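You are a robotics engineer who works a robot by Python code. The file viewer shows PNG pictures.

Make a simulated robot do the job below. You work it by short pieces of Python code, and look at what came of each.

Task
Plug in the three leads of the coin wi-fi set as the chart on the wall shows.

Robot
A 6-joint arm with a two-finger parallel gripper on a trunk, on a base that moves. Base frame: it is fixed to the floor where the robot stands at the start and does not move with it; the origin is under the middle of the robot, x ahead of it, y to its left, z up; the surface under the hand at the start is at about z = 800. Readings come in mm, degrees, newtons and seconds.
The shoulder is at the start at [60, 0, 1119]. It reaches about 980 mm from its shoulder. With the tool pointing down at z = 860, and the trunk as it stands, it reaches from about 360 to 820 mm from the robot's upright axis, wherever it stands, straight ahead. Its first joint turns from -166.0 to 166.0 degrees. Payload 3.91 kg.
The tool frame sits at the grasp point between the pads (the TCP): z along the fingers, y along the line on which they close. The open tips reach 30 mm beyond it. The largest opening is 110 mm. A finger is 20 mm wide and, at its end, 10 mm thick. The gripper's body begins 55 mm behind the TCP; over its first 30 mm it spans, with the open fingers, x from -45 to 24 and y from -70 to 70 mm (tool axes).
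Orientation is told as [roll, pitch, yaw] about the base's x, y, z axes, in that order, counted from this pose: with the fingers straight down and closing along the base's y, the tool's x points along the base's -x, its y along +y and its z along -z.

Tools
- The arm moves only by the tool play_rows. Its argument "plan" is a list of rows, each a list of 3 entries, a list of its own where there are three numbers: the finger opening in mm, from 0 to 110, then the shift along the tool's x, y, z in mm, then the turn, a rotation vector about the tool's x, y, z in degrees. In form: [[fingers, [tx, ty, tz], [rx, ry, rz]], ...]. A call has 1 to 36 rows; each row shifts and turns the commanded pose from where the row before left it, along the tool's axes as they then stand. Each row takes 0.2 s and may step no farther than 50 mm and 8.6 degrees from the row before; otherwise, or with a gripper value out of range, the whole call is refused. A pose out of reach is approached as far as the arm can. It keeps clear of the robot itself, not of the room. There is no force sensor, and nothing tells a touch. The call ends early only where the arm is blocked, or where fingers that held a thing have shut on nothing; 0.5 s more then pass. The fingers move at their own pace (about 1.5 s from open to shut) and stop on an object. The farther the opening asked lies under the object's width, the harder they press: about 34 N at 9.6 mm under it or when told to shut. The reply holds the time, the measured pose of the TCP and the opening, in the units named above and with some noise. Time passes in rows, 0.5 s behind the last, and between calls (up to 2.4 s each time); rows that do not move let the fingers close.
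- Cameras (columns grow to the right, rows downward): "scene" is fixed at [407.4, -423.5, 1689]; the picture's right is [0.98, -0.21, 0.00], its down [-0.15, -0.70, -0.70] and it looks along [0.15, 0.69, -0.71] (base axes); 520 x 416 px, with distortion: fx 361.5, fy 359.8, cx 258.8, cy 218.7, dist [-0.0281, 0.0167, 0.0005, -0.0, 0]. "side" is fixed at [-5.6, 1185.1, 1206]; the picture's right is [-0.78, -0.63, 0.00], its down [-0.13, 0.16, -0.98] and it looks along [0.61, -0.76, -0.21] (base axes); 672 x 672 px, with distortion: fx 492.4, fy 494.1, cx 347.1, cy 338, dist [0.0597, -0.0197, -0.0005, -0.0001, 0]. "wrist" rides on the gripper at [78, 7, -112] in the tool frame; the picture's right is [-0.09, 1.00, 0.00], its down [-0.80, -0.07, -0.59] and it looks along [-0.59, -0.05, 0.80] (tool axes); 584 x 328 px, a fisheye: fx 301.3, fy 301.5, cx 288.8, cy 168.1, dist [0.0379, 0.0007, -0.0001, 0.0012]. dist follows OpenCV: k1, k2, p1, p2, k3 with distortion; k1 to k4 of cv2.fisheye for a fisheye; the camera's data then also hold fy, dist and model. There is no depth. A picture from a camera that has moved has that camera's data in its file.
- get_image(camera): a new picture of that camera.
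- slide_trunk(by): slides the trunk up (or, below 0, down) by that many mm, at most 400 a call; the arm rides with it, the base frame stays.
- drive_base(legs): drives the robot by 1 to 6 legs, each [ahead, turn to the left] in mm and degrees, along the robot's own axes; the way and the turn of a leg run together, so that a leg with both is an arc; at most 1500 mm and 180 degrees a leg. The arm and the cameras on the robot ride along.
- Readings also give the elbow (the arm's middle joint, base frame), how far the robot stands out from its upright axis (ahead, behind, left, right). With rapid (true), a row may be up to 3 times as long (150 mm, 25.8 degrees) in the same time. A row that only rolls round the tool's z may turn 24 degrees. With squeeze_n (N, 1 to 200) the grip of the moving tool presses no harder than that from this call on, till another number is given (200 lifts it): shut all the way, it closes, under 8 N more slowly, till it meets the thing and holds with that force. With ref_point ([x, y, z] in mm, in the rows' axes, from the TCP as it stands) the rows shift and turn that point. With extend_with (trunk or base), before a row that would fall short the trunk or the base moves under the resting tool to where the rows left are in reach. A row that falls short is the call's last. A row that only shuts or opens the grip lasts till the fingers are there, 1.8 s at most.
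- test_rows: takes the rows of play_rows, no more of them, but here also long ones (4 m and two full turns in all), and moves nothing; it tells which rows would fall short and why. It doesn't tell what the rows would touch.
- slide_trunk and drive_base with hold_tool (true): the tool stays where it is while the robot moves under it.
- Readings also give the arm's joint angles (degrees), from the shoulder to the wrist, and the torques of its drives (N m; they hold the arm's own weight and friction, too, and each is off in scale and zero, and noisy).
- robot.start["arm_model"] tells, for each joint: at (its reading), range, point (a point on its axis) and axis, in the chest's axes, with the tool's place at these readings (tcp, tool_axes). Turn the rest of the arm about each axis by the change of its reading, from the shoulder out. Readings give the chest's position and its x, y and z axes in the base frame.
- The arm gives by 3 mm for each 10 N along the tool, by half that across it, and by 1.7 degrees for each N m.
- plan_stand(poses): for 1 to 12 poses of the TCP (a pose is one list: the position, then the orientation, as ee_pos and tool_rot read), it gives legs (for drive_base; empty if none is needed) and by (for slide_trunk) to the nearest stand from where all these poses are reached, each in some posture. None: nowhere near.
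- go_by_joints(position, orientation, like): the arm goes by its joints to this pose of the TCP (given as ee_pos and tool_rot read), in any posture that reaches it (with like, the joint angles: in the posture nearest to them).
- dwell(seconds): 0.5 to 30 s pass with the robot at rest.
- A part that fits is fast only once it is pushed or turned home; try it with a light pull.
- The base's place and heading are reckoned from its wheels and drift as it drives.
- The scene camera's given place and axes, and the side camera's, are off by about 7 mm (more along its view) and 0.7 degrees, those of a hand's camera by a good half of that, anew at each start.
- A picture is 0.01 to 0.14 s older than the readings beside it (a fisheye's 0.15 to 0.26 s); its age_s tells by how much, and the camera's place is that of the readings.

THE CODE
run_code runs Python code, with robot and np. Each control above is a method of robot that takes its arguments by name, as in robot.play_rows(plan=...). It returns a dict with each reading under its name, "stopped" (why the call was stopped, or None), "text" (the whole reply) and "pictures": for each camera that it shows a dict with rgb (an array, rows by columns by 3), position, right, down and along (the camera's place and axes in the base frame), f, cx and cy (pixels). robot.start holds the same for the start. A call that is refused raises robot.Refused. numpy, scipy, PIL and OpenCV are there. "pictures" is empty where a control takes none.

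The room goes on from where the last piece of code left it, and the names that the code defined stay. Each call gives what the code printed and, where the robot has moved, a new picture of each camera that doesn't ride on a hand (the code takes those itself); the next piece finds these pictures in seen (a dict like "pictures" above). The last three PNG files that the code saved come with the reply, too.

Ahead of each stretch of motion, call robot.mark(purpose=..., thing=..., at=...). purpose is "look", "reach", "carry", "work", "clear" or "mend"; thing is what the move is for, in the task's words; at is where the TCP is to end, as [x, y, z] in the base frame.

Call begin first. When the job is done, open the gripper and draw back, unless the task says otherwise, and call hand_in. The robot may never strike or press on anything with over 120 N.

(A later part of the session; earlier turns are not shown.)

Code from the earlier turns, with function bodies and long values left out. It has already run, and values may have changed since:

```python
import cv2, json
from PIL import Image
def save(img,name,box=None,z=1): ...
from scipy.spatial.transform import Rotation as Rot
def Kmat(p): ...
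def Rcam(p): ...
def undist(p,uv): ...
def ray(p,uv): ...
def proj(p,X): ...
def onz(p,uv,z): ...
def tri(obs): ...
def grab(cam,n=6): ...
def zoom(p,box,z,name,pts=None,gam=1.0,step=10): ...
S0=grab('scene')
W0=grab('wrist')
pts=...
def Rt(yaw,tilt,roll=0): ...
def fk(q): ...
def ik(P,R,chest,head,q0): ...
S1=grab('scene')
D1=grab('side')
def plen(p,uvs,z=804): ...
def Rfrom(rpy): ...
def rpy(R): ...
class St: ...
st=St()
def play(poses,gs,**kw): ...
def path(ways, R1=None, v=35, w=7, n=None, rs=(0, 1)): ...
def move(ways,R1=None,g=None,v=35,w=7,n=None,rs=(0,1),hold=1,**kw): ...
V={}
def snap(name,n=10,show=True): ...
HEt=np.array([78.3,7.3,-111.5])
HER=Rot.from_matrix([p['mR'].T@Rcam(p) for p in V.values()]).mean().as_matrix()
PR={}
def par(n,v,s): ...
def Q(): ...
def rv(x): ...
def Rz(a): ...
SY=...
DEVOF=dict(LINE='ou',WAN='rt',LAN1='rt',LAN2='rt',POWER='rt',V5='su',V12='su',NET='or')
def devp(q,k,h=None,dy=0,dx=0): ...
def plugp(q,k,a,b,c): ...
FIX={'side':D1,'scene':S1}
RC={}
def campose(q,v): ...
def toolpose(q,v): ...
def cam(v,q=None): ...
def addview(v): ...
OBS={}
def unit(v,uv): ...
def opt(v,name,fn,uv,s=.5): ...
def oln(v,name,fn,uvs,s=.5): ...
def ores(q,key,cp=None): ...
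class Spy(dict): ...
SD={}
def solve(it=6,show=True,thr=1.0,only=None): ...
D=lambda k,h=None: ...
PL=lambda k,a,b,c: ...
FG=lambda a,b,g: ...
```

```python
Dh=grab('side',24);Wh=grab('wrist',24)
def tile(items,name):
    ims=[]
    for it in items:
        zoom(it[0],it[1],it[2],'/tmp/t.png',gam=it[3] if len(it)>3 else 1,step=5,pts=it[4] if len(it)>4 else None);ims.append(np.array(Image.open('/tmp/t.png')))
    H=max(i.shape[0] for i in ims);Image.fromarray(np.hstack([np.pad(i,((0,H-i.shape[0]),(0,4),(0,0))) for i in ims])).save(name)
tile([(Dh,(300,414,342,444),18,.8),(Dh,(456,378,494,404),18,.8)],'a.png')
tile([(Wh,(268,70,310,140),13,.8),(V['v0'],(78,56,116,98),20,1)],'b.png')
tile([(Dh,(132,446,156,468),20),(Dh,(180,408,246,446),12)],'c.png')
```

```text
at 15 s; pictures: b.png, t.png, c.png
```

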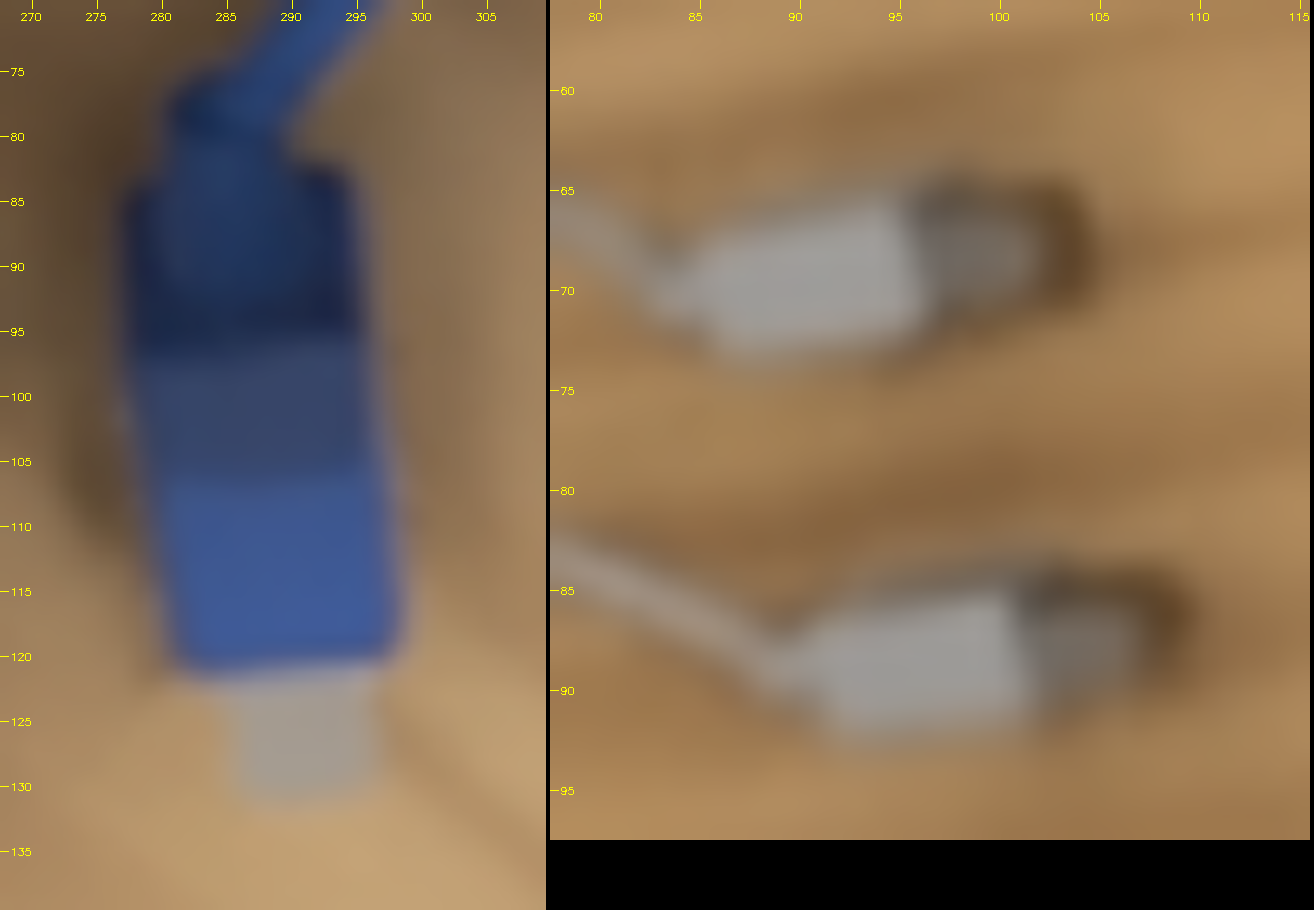

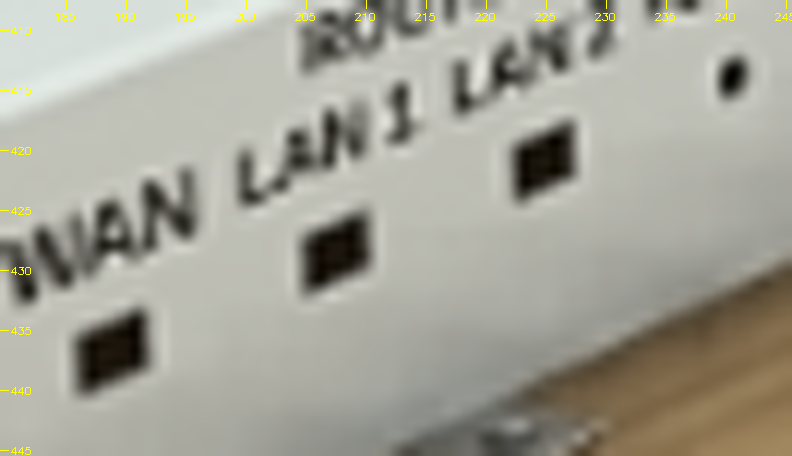

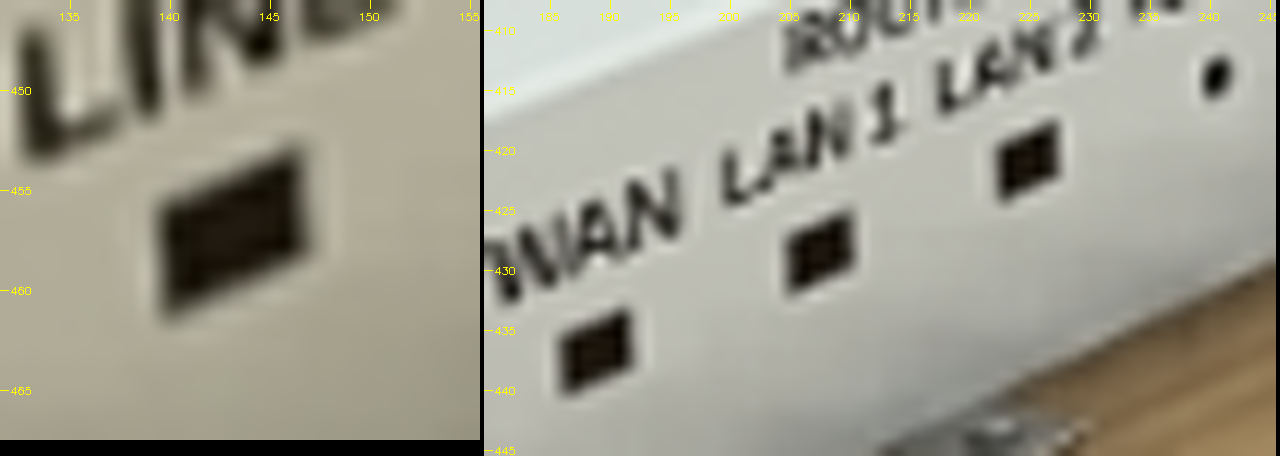

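```python
def zimg(p,box,z,gam=1.0,pts=None,lines=None,step=5):
    img=p['rgb'] if isinstance(p,dict) else p
    x0,y0,x1,y1=[int(b) for b in box];x0=max(x0,0);y0=max(y0,0)
    c=(255*(img[y0:y1,x0:x1]/255.)**gam).astype(np.uint8)
    c=np.ascontiguousarray(cv2.resize(c,None,fx=z,fy=z,interpolation=cv2.INTER_CUBIC))
    for x in range((x0//step+1)*step,x1,step):
        X=int((x-x0+.5)*z); cv2.line(c,(X,0),(X,8),(255,255,0),1); cv2.putText(c,str(x),(X-12,20),0,.35,(255,255,0),1)
    for y in range((y0//step+1)*step,y1,step):
        Y=int((y-y0+.5)*z); cv2.line(c,(0,Y),(8,Y),(255,255,0),1); cv2.putText(c,str(y),(10,Y+4),0,.35,(255,255,0),1)
    f=lambda u:(int((u[0]-x0+.5)*z),int((u[1]-y0+.5)*z))
    if pts is not None:
        for u in pts: cv2.circle(c,f(u),2,(255,0,0),-1)
    if lines is not None:
        for l in lines: cv2.line(c,f(l[0]),f(l[1]),l[2] if len(l)>2 else (0,255,0),1,cv2.LINE_AA)
    return c
def tile(ims,name):
    H=max(i.shape[0] for i in ims);Image.fromarray(np.hstack([np.pad(i,((0,H-i.shape[0]),(0,4),(0,0))) for i in ims])).save(name)
import itertools
def boxl(c,P,R,lo,hi,col=(0,255,0)):
    I=list(itertools.product((0,1),repeat=3));U=proj(c,[P+R@np.where(i,hi,lo) for i in I])
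    return [(U[a],U[b],col) for a in range(8) for b in range(a) if np.abs(np.subtract(I[a],I[b])).sum()==1]
tile([zimg(Dh,(300,414,342,444),18,.8),zimg(Dh,(456,378,494,404),18,.8)],'a.png')
q=Q();ims=[]
for v,box,z in [('side',(300,414,342,444),14),('v2',(210,70,310,140),7)]:
    L=[]
    for k in('b1','b2'):
        P=plugp(q,k,0,0,0)+[0,0,7];R=Rz(q[k][2]);L+=boxl(cam(v),P,R,[-13,-6,-7],[13,6,7])+boxl(cam(v),P,R,[13,-4,-5.85],[27,4,5.85],(255,0,0))
    ims.append(zimg(cam(v),box,z,.8,lines=L))
tile(ims,'b.png')
def onface(v,uv,k='LAN2',q=None):
    q=q or Q();o,d=ray(cam(v,q),uv);R=Rz(q['dev'][2]);S=devp(q,k);X=o+d*((S-o)@R[:,0])/(d@R[:,0]);return R.T@(X-S)
for uv in [(139.3,455.6),(146.5,452.6),(147,458.3),(139.7,461.6)]: print(onface('side',uv,'LINE'))
```

```text
[0.   6.98 5.25]
[-0.   -6.42  5.  ]
[ 0.   -6.47 -5.15]
[-0.    7.19 -5.19]
at 15 s; pictures: a.png, b.png
```

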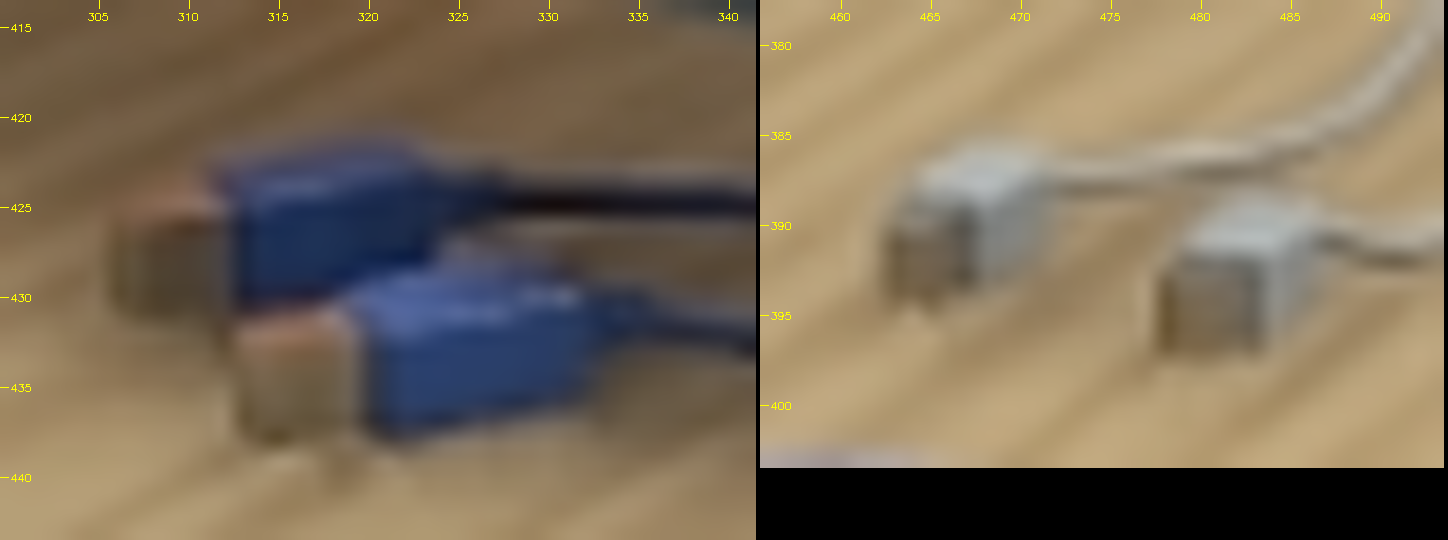

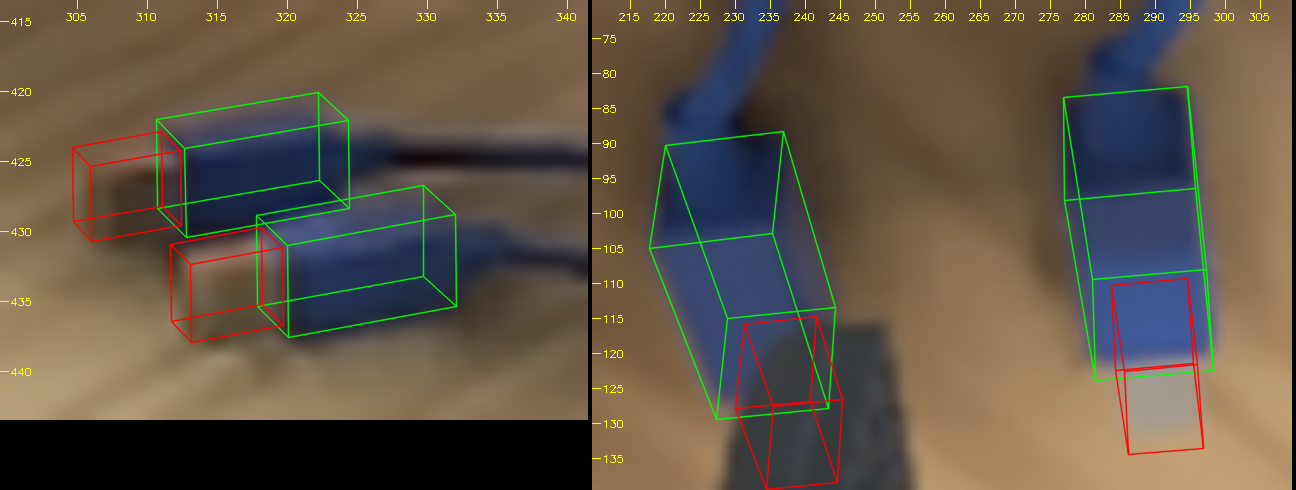

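```python
Sh=grab('scene',20)
def enh(p,box,z):
    x0,y0,x1,y1=box;im=p['rgb'].astype(float);c=im[y0:y1,x0:x1,2]
    g=np.clip((im[...,2]-c.min())/(c.max()-c.min()),0,1)*255
    return zimg(np.dstack([g]*3),box,z,.7)
tile([enh(Wh,(268,70,310,140),11),enh(V['v1'],(235,60,300,115),14)],'a.png')
tile([zimg(S0,(258,195,286,213),24),zimg(W0,(528,108,560,142),20)],'b.png')
tile([zimg(V['v1'],(82,130,110,156),22),zimg(V['v2'],(72,164,100,190),22,.6)],'c.png')
```

```text
at 15 s; pictures: a.png, b.png, c.png
```

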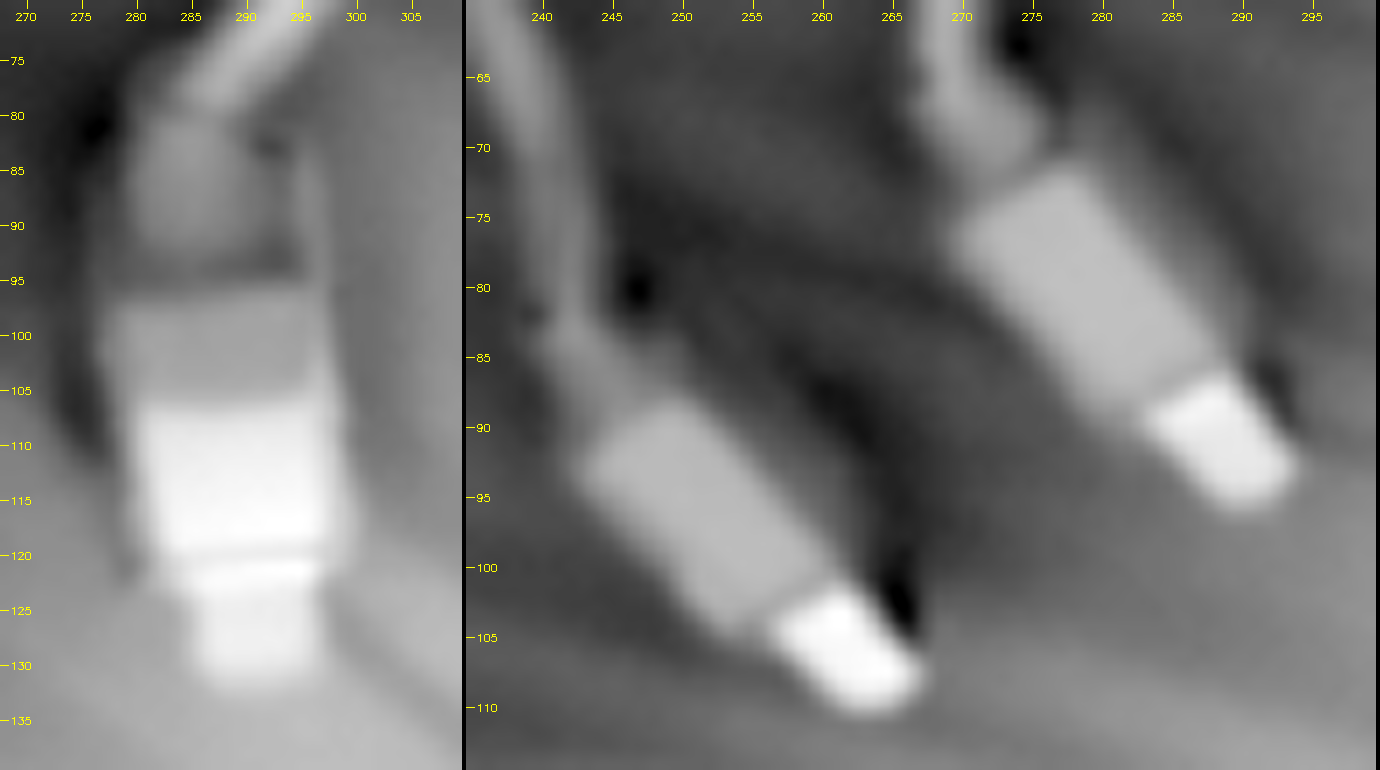

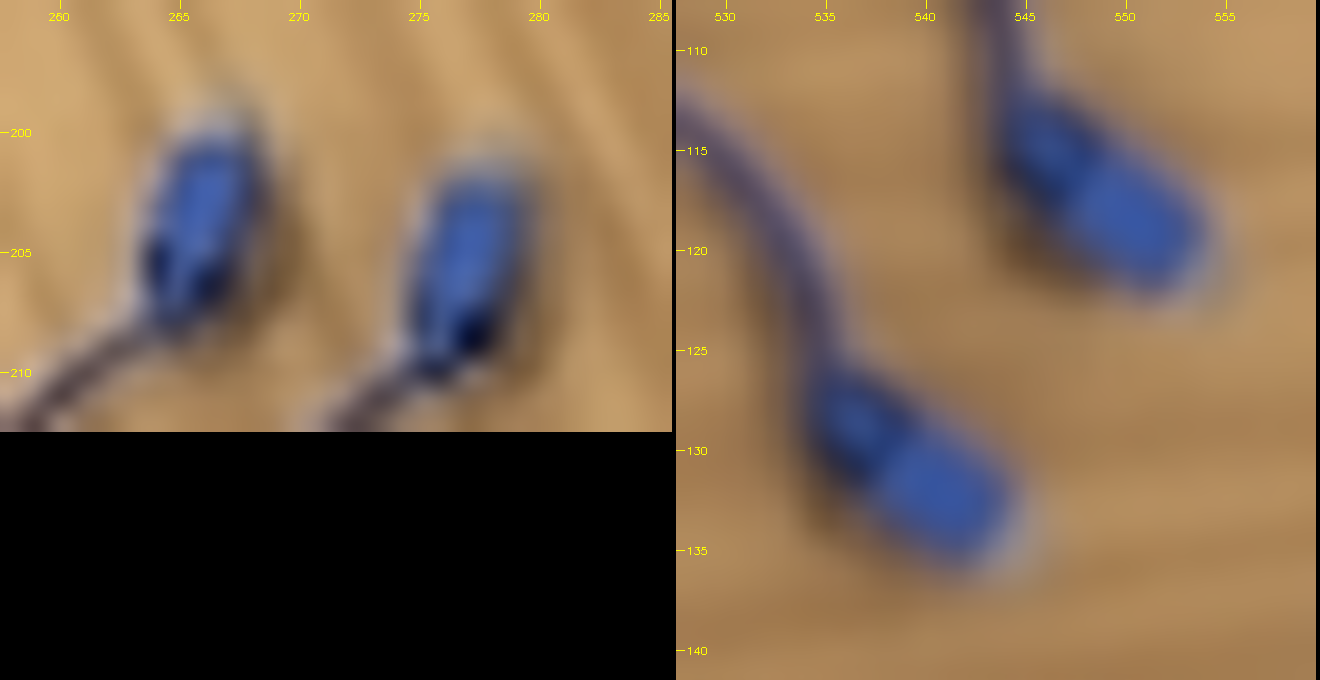

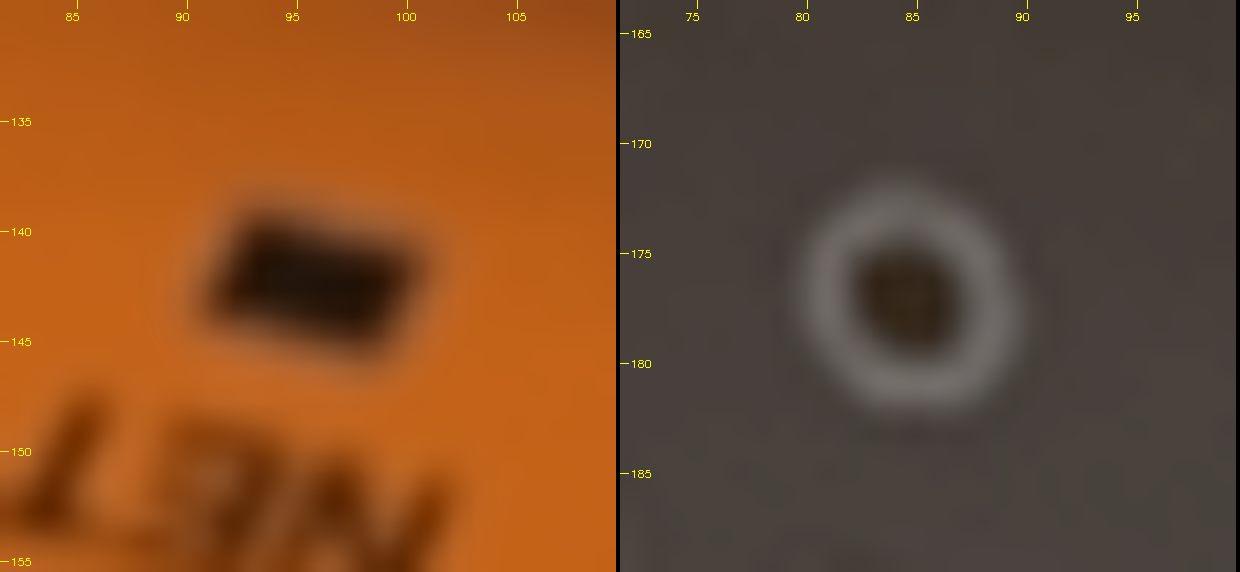

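```python
def tocmd(P,R,v):
    Pe,Re=toolpose(Q(),v);p=V[v]
    return np.array(P)+p['cP']-Pe, p['cR']@Re.T@R
q=Q();Rg=Rt(64.2,22)
tip=plugp(q,'b2',0,0,0)+Rz(64.2)@[-1.5,0,6.2]
Pg=tip-30*Rg[:,2]
Pc,Rc=tocmd(Pg,Rg,'v2');print(Pg,Pc,rpy(Rc))
robot.mark(purpose="reach",thing="blue lead's first plug",at=Pg.tolist())
move([Pc-25*Rg[:,2],Pc],Rc,g=26,v=14)
p=snap('v3');addview('v3')
def plugl(c,P,R):
    L,W,H=Q()['plug'];return boxl(c,P,R,[-L/2,-W/2,-H/2],[L/2,W/2,H/2])+boxl(c,P,R,[L/2,-4,-5.85],[L/2+13,4,5.85],(255,0,0))
c=cam('v3');L=[]
for k in('b1','b2'): L+=plugl(c,plugp(q,k,0,0,.5),Rz(q[k][2]))
tile([zimg(c,(185,85,345,185),9,.6)],'b.png');tile([zimg(c,(185,85,345,185),6,.6,lines=L)],'c.png')
```

```text
[618.24 474.85 834.49] [619.01 473.1  835.66] [  0.07 -21.77  64.03]
t 16.9 stop None pos [618.6, 473.7, 835.4] rot [-0.1, -21.6, 64.2] open 25.6 | err [-0.41  0.6  -0.26] [-0.22 -0.06  0.1 ] 
  q [14.2, 51.6, 0.0, 101.4, 47.7, 28.3, -114.5] tq [0.19, -20.38, 0.79, -2.63, 0.39, 0.08, -0.02] chest [-8.2, 469.5, 1118.5]
at 17 s; pictures: scene, side, a.png, b.png, c.png
```

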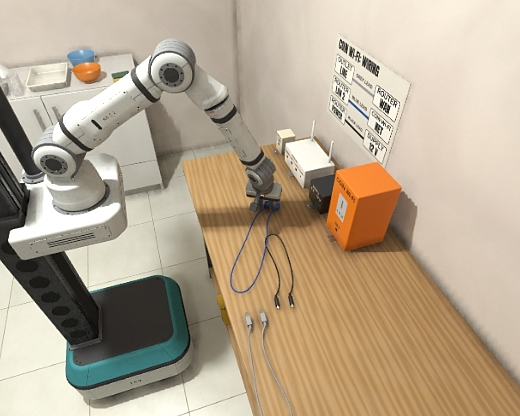

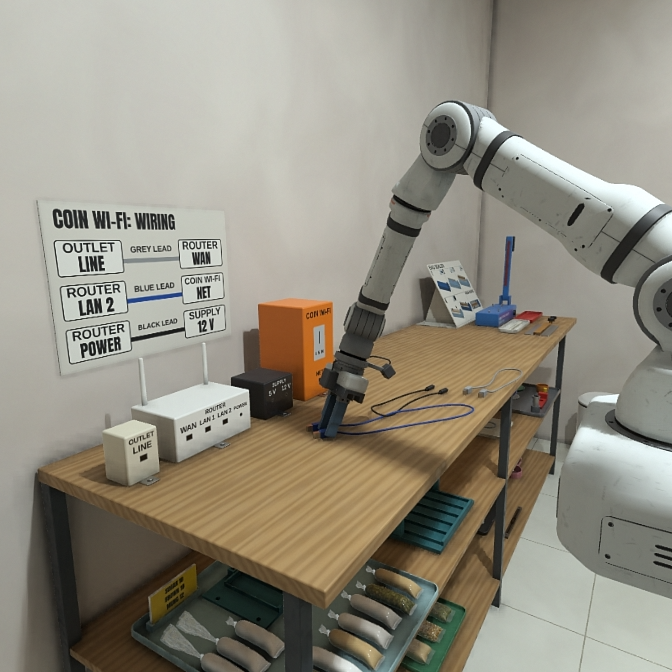

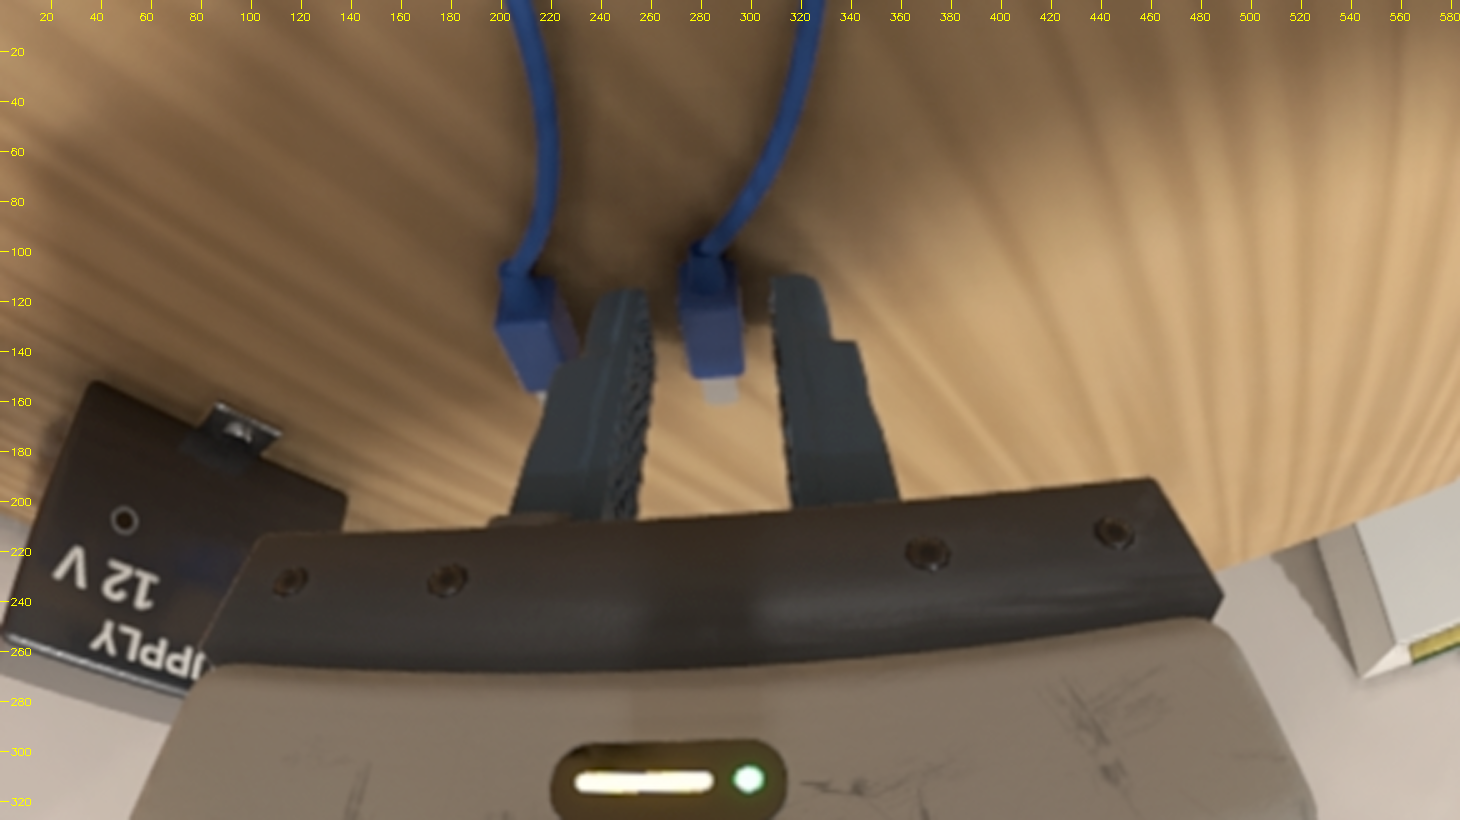

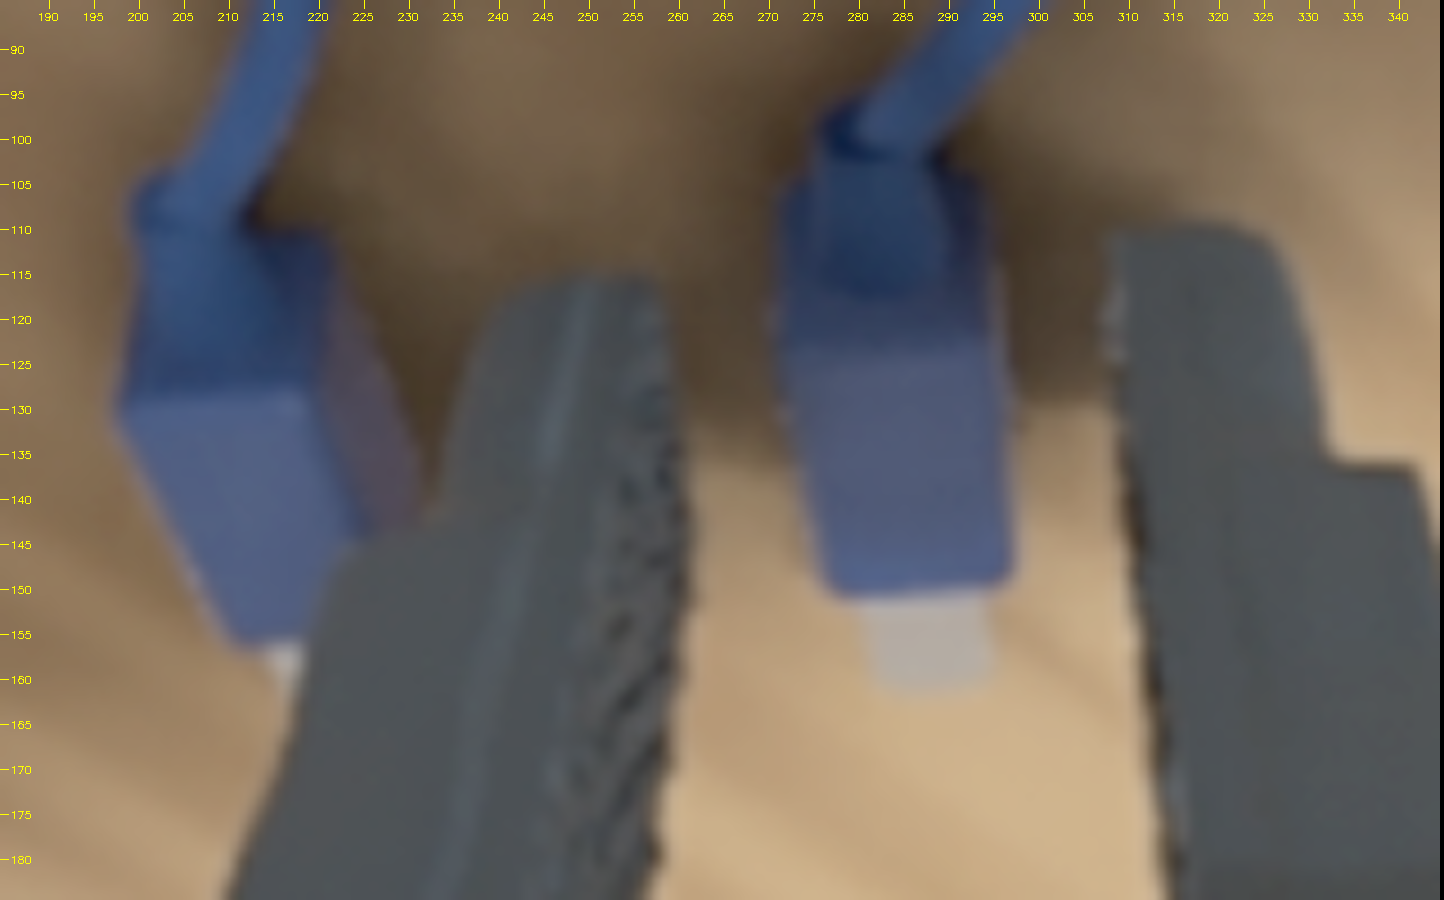

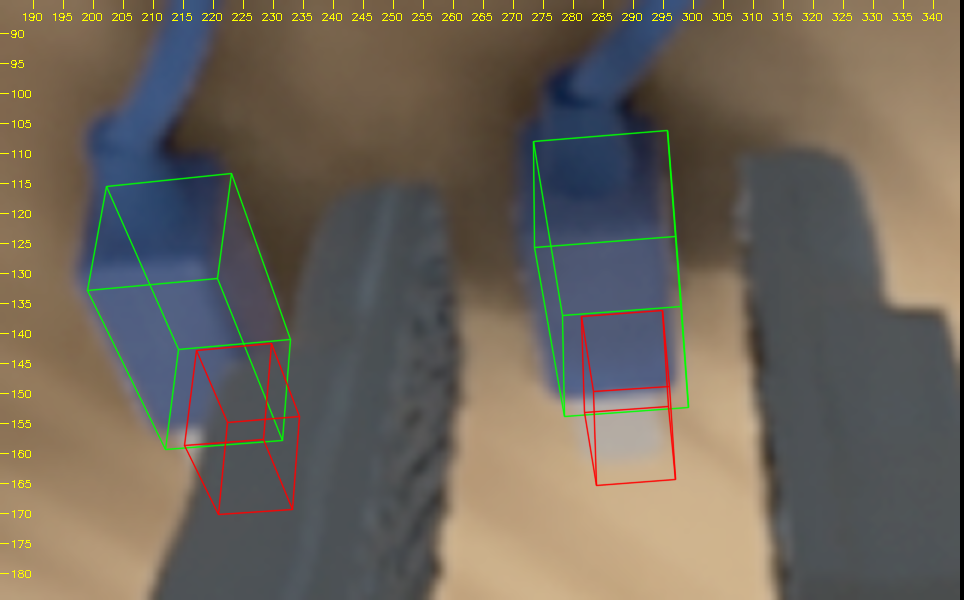

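```python
P00=V['v0']['cP'].copy()
par('c0',np.zeros(6),[.7,.7,.7,.12,.12,.12]); par('hn',np.zeros(6),[.4,.4,.6,.1,.1,.1])
def c2w(q,P,R):
    E=rv(q['c0'][3:]);return P00+E@(P-P00)+q['c0'][:3],E@R
def toolpose(q,v):
    P,R=c2w(q,V[v]['cP'],V[v]['cR']);return P+q['e'+v][:3],rv(q['e'+v][3:])@R
def lg(R): return np.degrees(cv2.Rodrigues(R)[0].ravel()) if np.trace(R)<2.99 else np.degrees(np.array([R[2,1]-R[1,2],R[0,2]-R[2,0],R[1,0]-R[0,1]])/2)
_ores=ores
def ores(q,key):
    if OBS[key][0]=='g': return OBS[key][1](q)
    return _ores(q,key)
def addview(v,sp=.4,sr=.1):
    par('e'+v,np.zeros(6),[sp]*3+[sr]*3);p=V[v];Rc=Rcam(p)
    def f(q):
        P,R=toolpose(q,v)
        return np.r_[(p['mP']-P)/.5,lg(p['mR']@R.T)/.15,(p['position']-P-R@(HEt+q['hn'][:3]))/.7,lg(Rc@(R@rv(q['hn'][3:])@HER).T)/.15]/2.5
    OBS[(v,'pose')]=('g',f,None,1/2.5,None)
for v in V: addview(v)
for v,k,L in [('v3','b2',[(-1,-1,0,271.2,105),(-1,1,0,293.6,103.4),(-1,-1,1,271.7,124.3),(-1,1,1,295.1,122.5),(1,-1,1,276.3,151.5),(1,1,1,297.5,149.8)]),
              ('v3','b1',[(-1,1,0,221.4,110),(-1,-1,1,197,129.6),(-1,1,1,219,127.4),(1,-1,1,210,157)])]:
    for a,b,c,x,y in L: opt(v,(k,a,b,c),PL(k,a,b,c),(x,y),.6)
def blob(p,uv,rad,dark=True):
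    g=p['rgb'].astype(float).mean(2);u=np.array(uv,float);Y,X=np.mgrid[:g.shape[0],:g.shape[1]]
    for i in range(5):
        m=np.hypot(X-u[0],Y-u[1])<=rad;lo,hi=np.percentile(g[m],[4,90]);w=np.clip(((lo+.7*(hi-lo))-g)/(.4*(hi-lo)),0,1)*m
        u=np.array([(w*X).sum(),(w*Y).sum()])/w.sum()
    return u
u=blob(V['v3'],(49.4,207),4);print(u);opt('v3','V12',D('V12'),u,.3)
opt('v3','suR',D('suR',0),(35.6,150.3),.8);opt('v3','suL',D('suL',0),(139.3,196.8),.8)
solve()
q=Q();P,R=toolpose(q,'v3');print('plug centre in tool',R.T@(plugp(q,'b2',0,0,.5)-P),'tip',P+30*R[:,2],rpy(R))
for k,p in V.items(): print(k,ores(q,(k,'pose'))*2.5*np.repeat([.5,.15,.7,.15],3))
```

```text
[ 49.39 207.71]
he [ 0.13  1.36 -3.03 -0.3   0.27 -0.07] +- [0.5  0.5  0.81 0.14 0.1  0.14]
side [ 8.35  0.76 -1.93  0.25  0.2   0.09] +- [6.81 5.54 4.89 0.18 0.33 0.3 ]
scene [ 1.15 -2.49 -0.69 -0.19 -0.22  0.46] +- [8.41 5.94 6.27 0.25 0.43 0.31]
z0 [799.35] +- [1.01]
dev [768.92 621.12   7.36] +- [1.31 1.56 0.27]
hs [37.67] +- [0.36]
yLINE [183.04] +- [1.67]
yWAN [88.54] +- [1.38]
yLAN1 [44.36] +- [1.3]
yPOWER [-44.15] +- [0.67]
yV5 [-144.41] +- [0.86]
yV12 [-192.76] +- [0.98]
yNET [-328.81] +- [1.24]
yrtR [-73.29] +- [1.26]
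ysuL [-120.65] +- [0.9]
ysuR [-218.48] +- [1.11]
yorL [-264.6] +- [1.27]
yorR [-392.41] +- [1.73]
dou [0.12] +- [0.85]
dsu [0.27] +- [0.6]
dor [0.15] +- [0.82]
plug [25.1  12.06 12.84] +- [0.33 0.18 0.27]
b2 [624.72 486.62  63.78] +- [0.61 0.94 0.5 ]
b1 [660.47 469.07  63.51] +- [0.76 0.89 0.68]
fing [9.54 0.56] +- [0.16 0.25]
ev0 [ 0.25 -0.04  0.26  0.07 -0.05  0.02] +- [0.32 0.32 0.32 0.07 0.07 0.07]
ev1 [-0.35 -0.23 -0.22 -0.14 -0.06 -0.02] +- [0.29 0.29 0.3  0.07 0.07 0.07]
ev2 [-0.17  0.14 -0.34  0.06  0.02 -0.02] +- [0.27 0.27 0.28 0.07 0.07 0.07]
ev3 [ 0.13  0.24  0.21 -0.07 -0.05  0.03] +- [0.28 0.28 0.29 0.08 0.07 0.07]
c0 [-0.41  0.33 -0.25  0.02 -0.03  0.1 ] +- [0.32 0.34 0.31 0.06 0.05 0.06]
hn [ 0.07  0.03  0.69  0.03 -0.02 -0.01] +- [0.29 0.3  0.36 0.07 0.07 0.07]
plug centre in tool [-1.69  0.1  32.94] tip [623.65 484.18 807.87] [ -0.03 -21.77  64.2 ]
v0 [ 0.16 -0.3  -0.   -0.09  0.08 -0.13 -0.09 -0.48  0.46 -0.07  0.01 -0.02]
v1 [-0.38  0.71  0.    0.   -0.24  0.23  0.39  0.29 -0.39  0.01 -0.06  0.07]
v2 [ 0.3   0.37  1.11  0.09 -0.08  0.01 -0.67  0.36 -0.41  0.1  -0.1   0.07]
v3 [-0.19 -0.47 -0.33 -0.18  0.01 -0.02  0.12 -0.17 -0.68 -0.08  0.1  -0.12]
at 17 s; pictures: none, as the robot has not moved
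```

```python
Pn=st.P+[.2,.4,-2.5]
play([(Pn,st.R)]*4,[26,0,0,0],squeeze_n=200)
p=snap('v4',show=False);addview('v4',.6,.15)
tile([zimg(p,(185,85,345,185),9,.6)],'b.png')
tile([zimg(p['side'],(295,390,365,450),12,.8)],'c.png')
```

```text
t 18.2 stop None pos [619.4, 473.8, 832.7] rot [-0.1, -21.6, 64.2] open 11.8 | err [ 0.19  0.3  -0.46] [-0.22 -0.06  0.1 ] 
  q [14.2, 51.8, 0.0, 101.3, 47.9, 28.1, -114.7] tq [-0.09, -20.49, 0.33, -3.29, 0.27, 0.13, 0.02] chest [-8.2, 469.4, 1118.5]
at 18 s; pictures: scene, side, b.png, c.png
```

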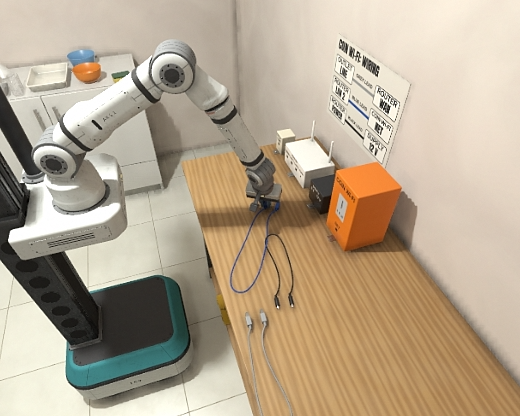

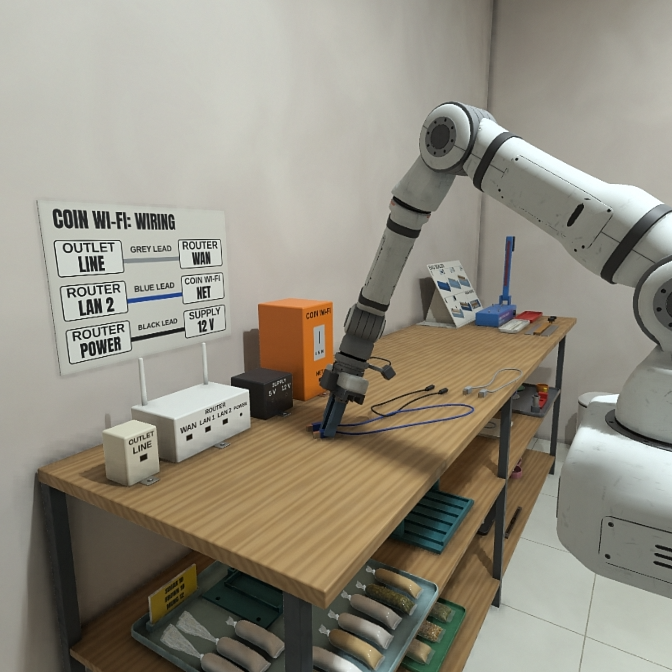

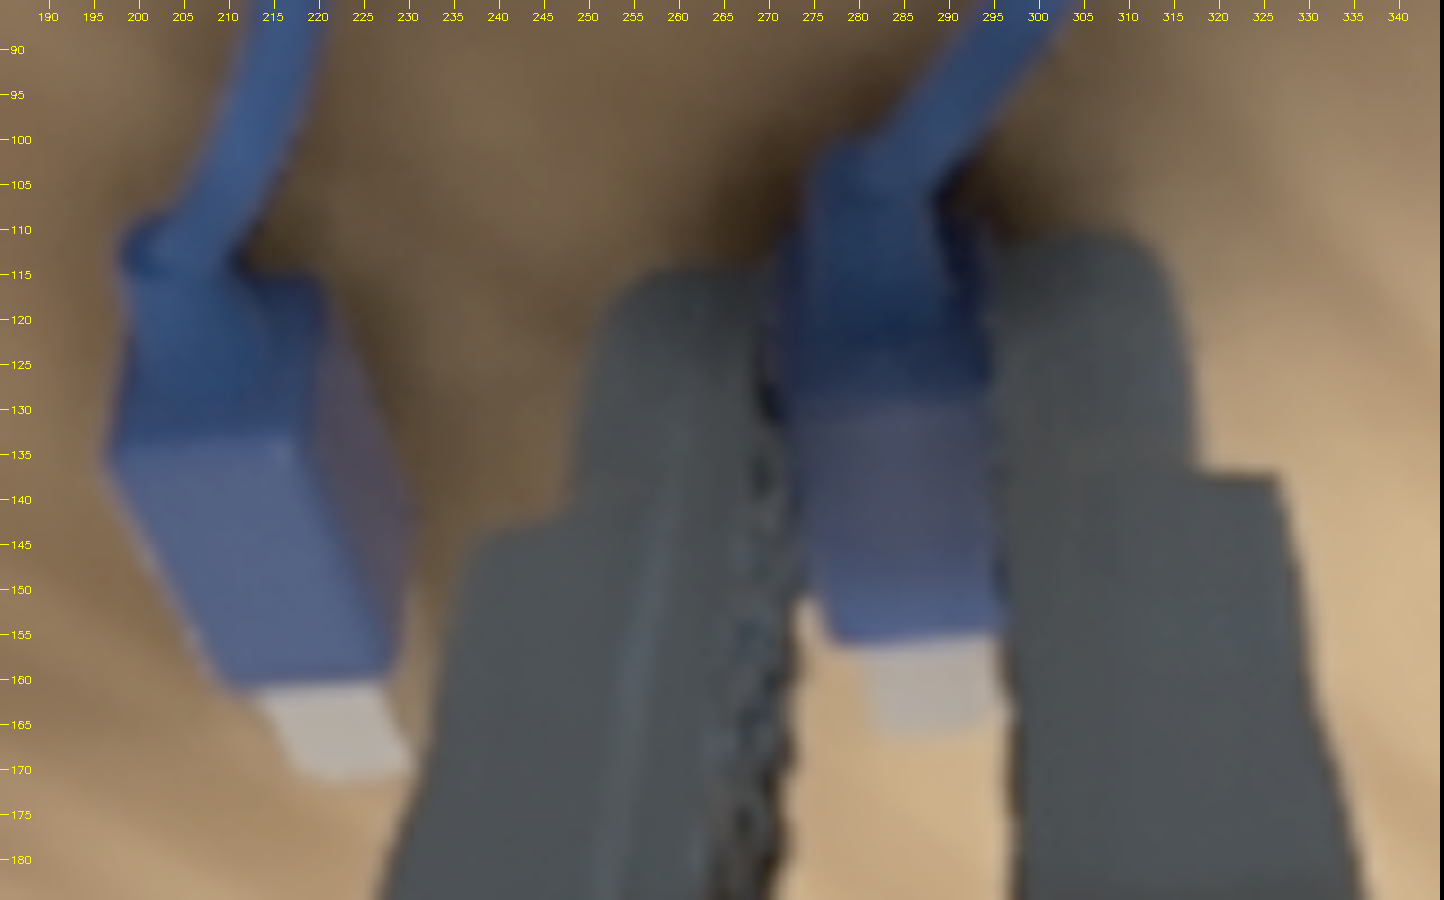

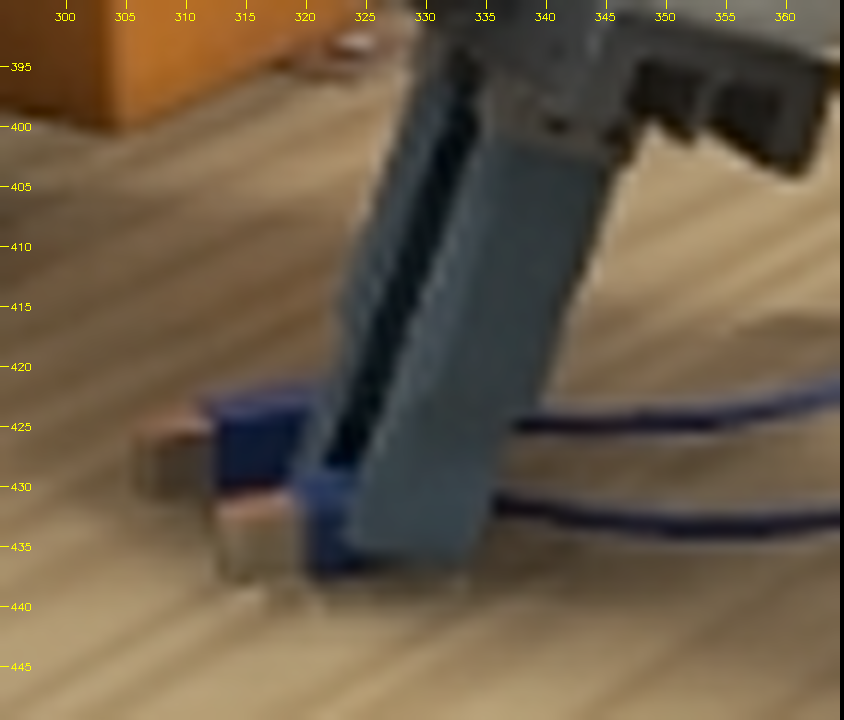

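```python
q=Q();P,R=toolpose(q,'v4');pc=R.T@(plugp(q,'b2',0,0,.5)-P);pc[1]=0;print(pc)
def w2c(P,R):
    q=Q();E=rv(q['c0'][3:]);return P00+E.T@(P-P00-q['c0'][:3]),E.T@R
yaw=q['dev'][2];Ri=Rt(yaw,21.8)
S=devp(q,'LAN2')
Pt=S+Rz(yaw)@[-25.5-45,0,12]-Ri@pc
Pc,Rc=w2c(Pt,Ri)
robot.mark(purpose="carry",thing="blue lead's plug to ROUTER LAN 2",at=(S+Rz(yaw)@[-12.5,0,0]-Ri@pc).tolist())
move([st.P+[0,0,70],Pc+Rz(yaw)@[-35,-10,20],Pc],Rc,v=25,w=6,rs=(.08,1),hold=2)
p=snap('v5');addview('v5')
c=cam('v5');print({k:proj(c,devp(q,k))[0] for k in DEVOF})
tile([zimg(p,(215,85,375,215),8,.7)],'b.png')
tile([zimg(p['side'],(205,380,295,450),12,.8)],'c.png')
```

```text
[-2.51  0.   30.36]
t 21.5 stop None pos [685.5, 610.5, 876.6] rot [-0.2, -21.9, 7.5] open 11.8 | err [-0.62  1.09  0.27] [-0.15 -0.15  0.17] 
  q [-5.8, 49.8, 0.0, 95.3, -8.1, 13.3, 12.4] tq [-0.31, -21.91, 0.05, -3.81, 0.12, -0.48, 0.0] chest [-8.3, 469.4, 1118.5]
{'LINE': array([501.91, 161.24]), 'WAN': array([404.52, 169.11]), 'LAN1': array([350.  , 173.28]), 'LAN2': array([292.56, 177.47]), 'POWER': array([236.18, 181.38]), 'V5': array([126.21, 188.57]), 'V12': array([ 84.87, 191.  ]), 'NET': array([  2.73, 195.41])}
at 22 s; pictures: scene, side, a.png, b.png, c.png
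```

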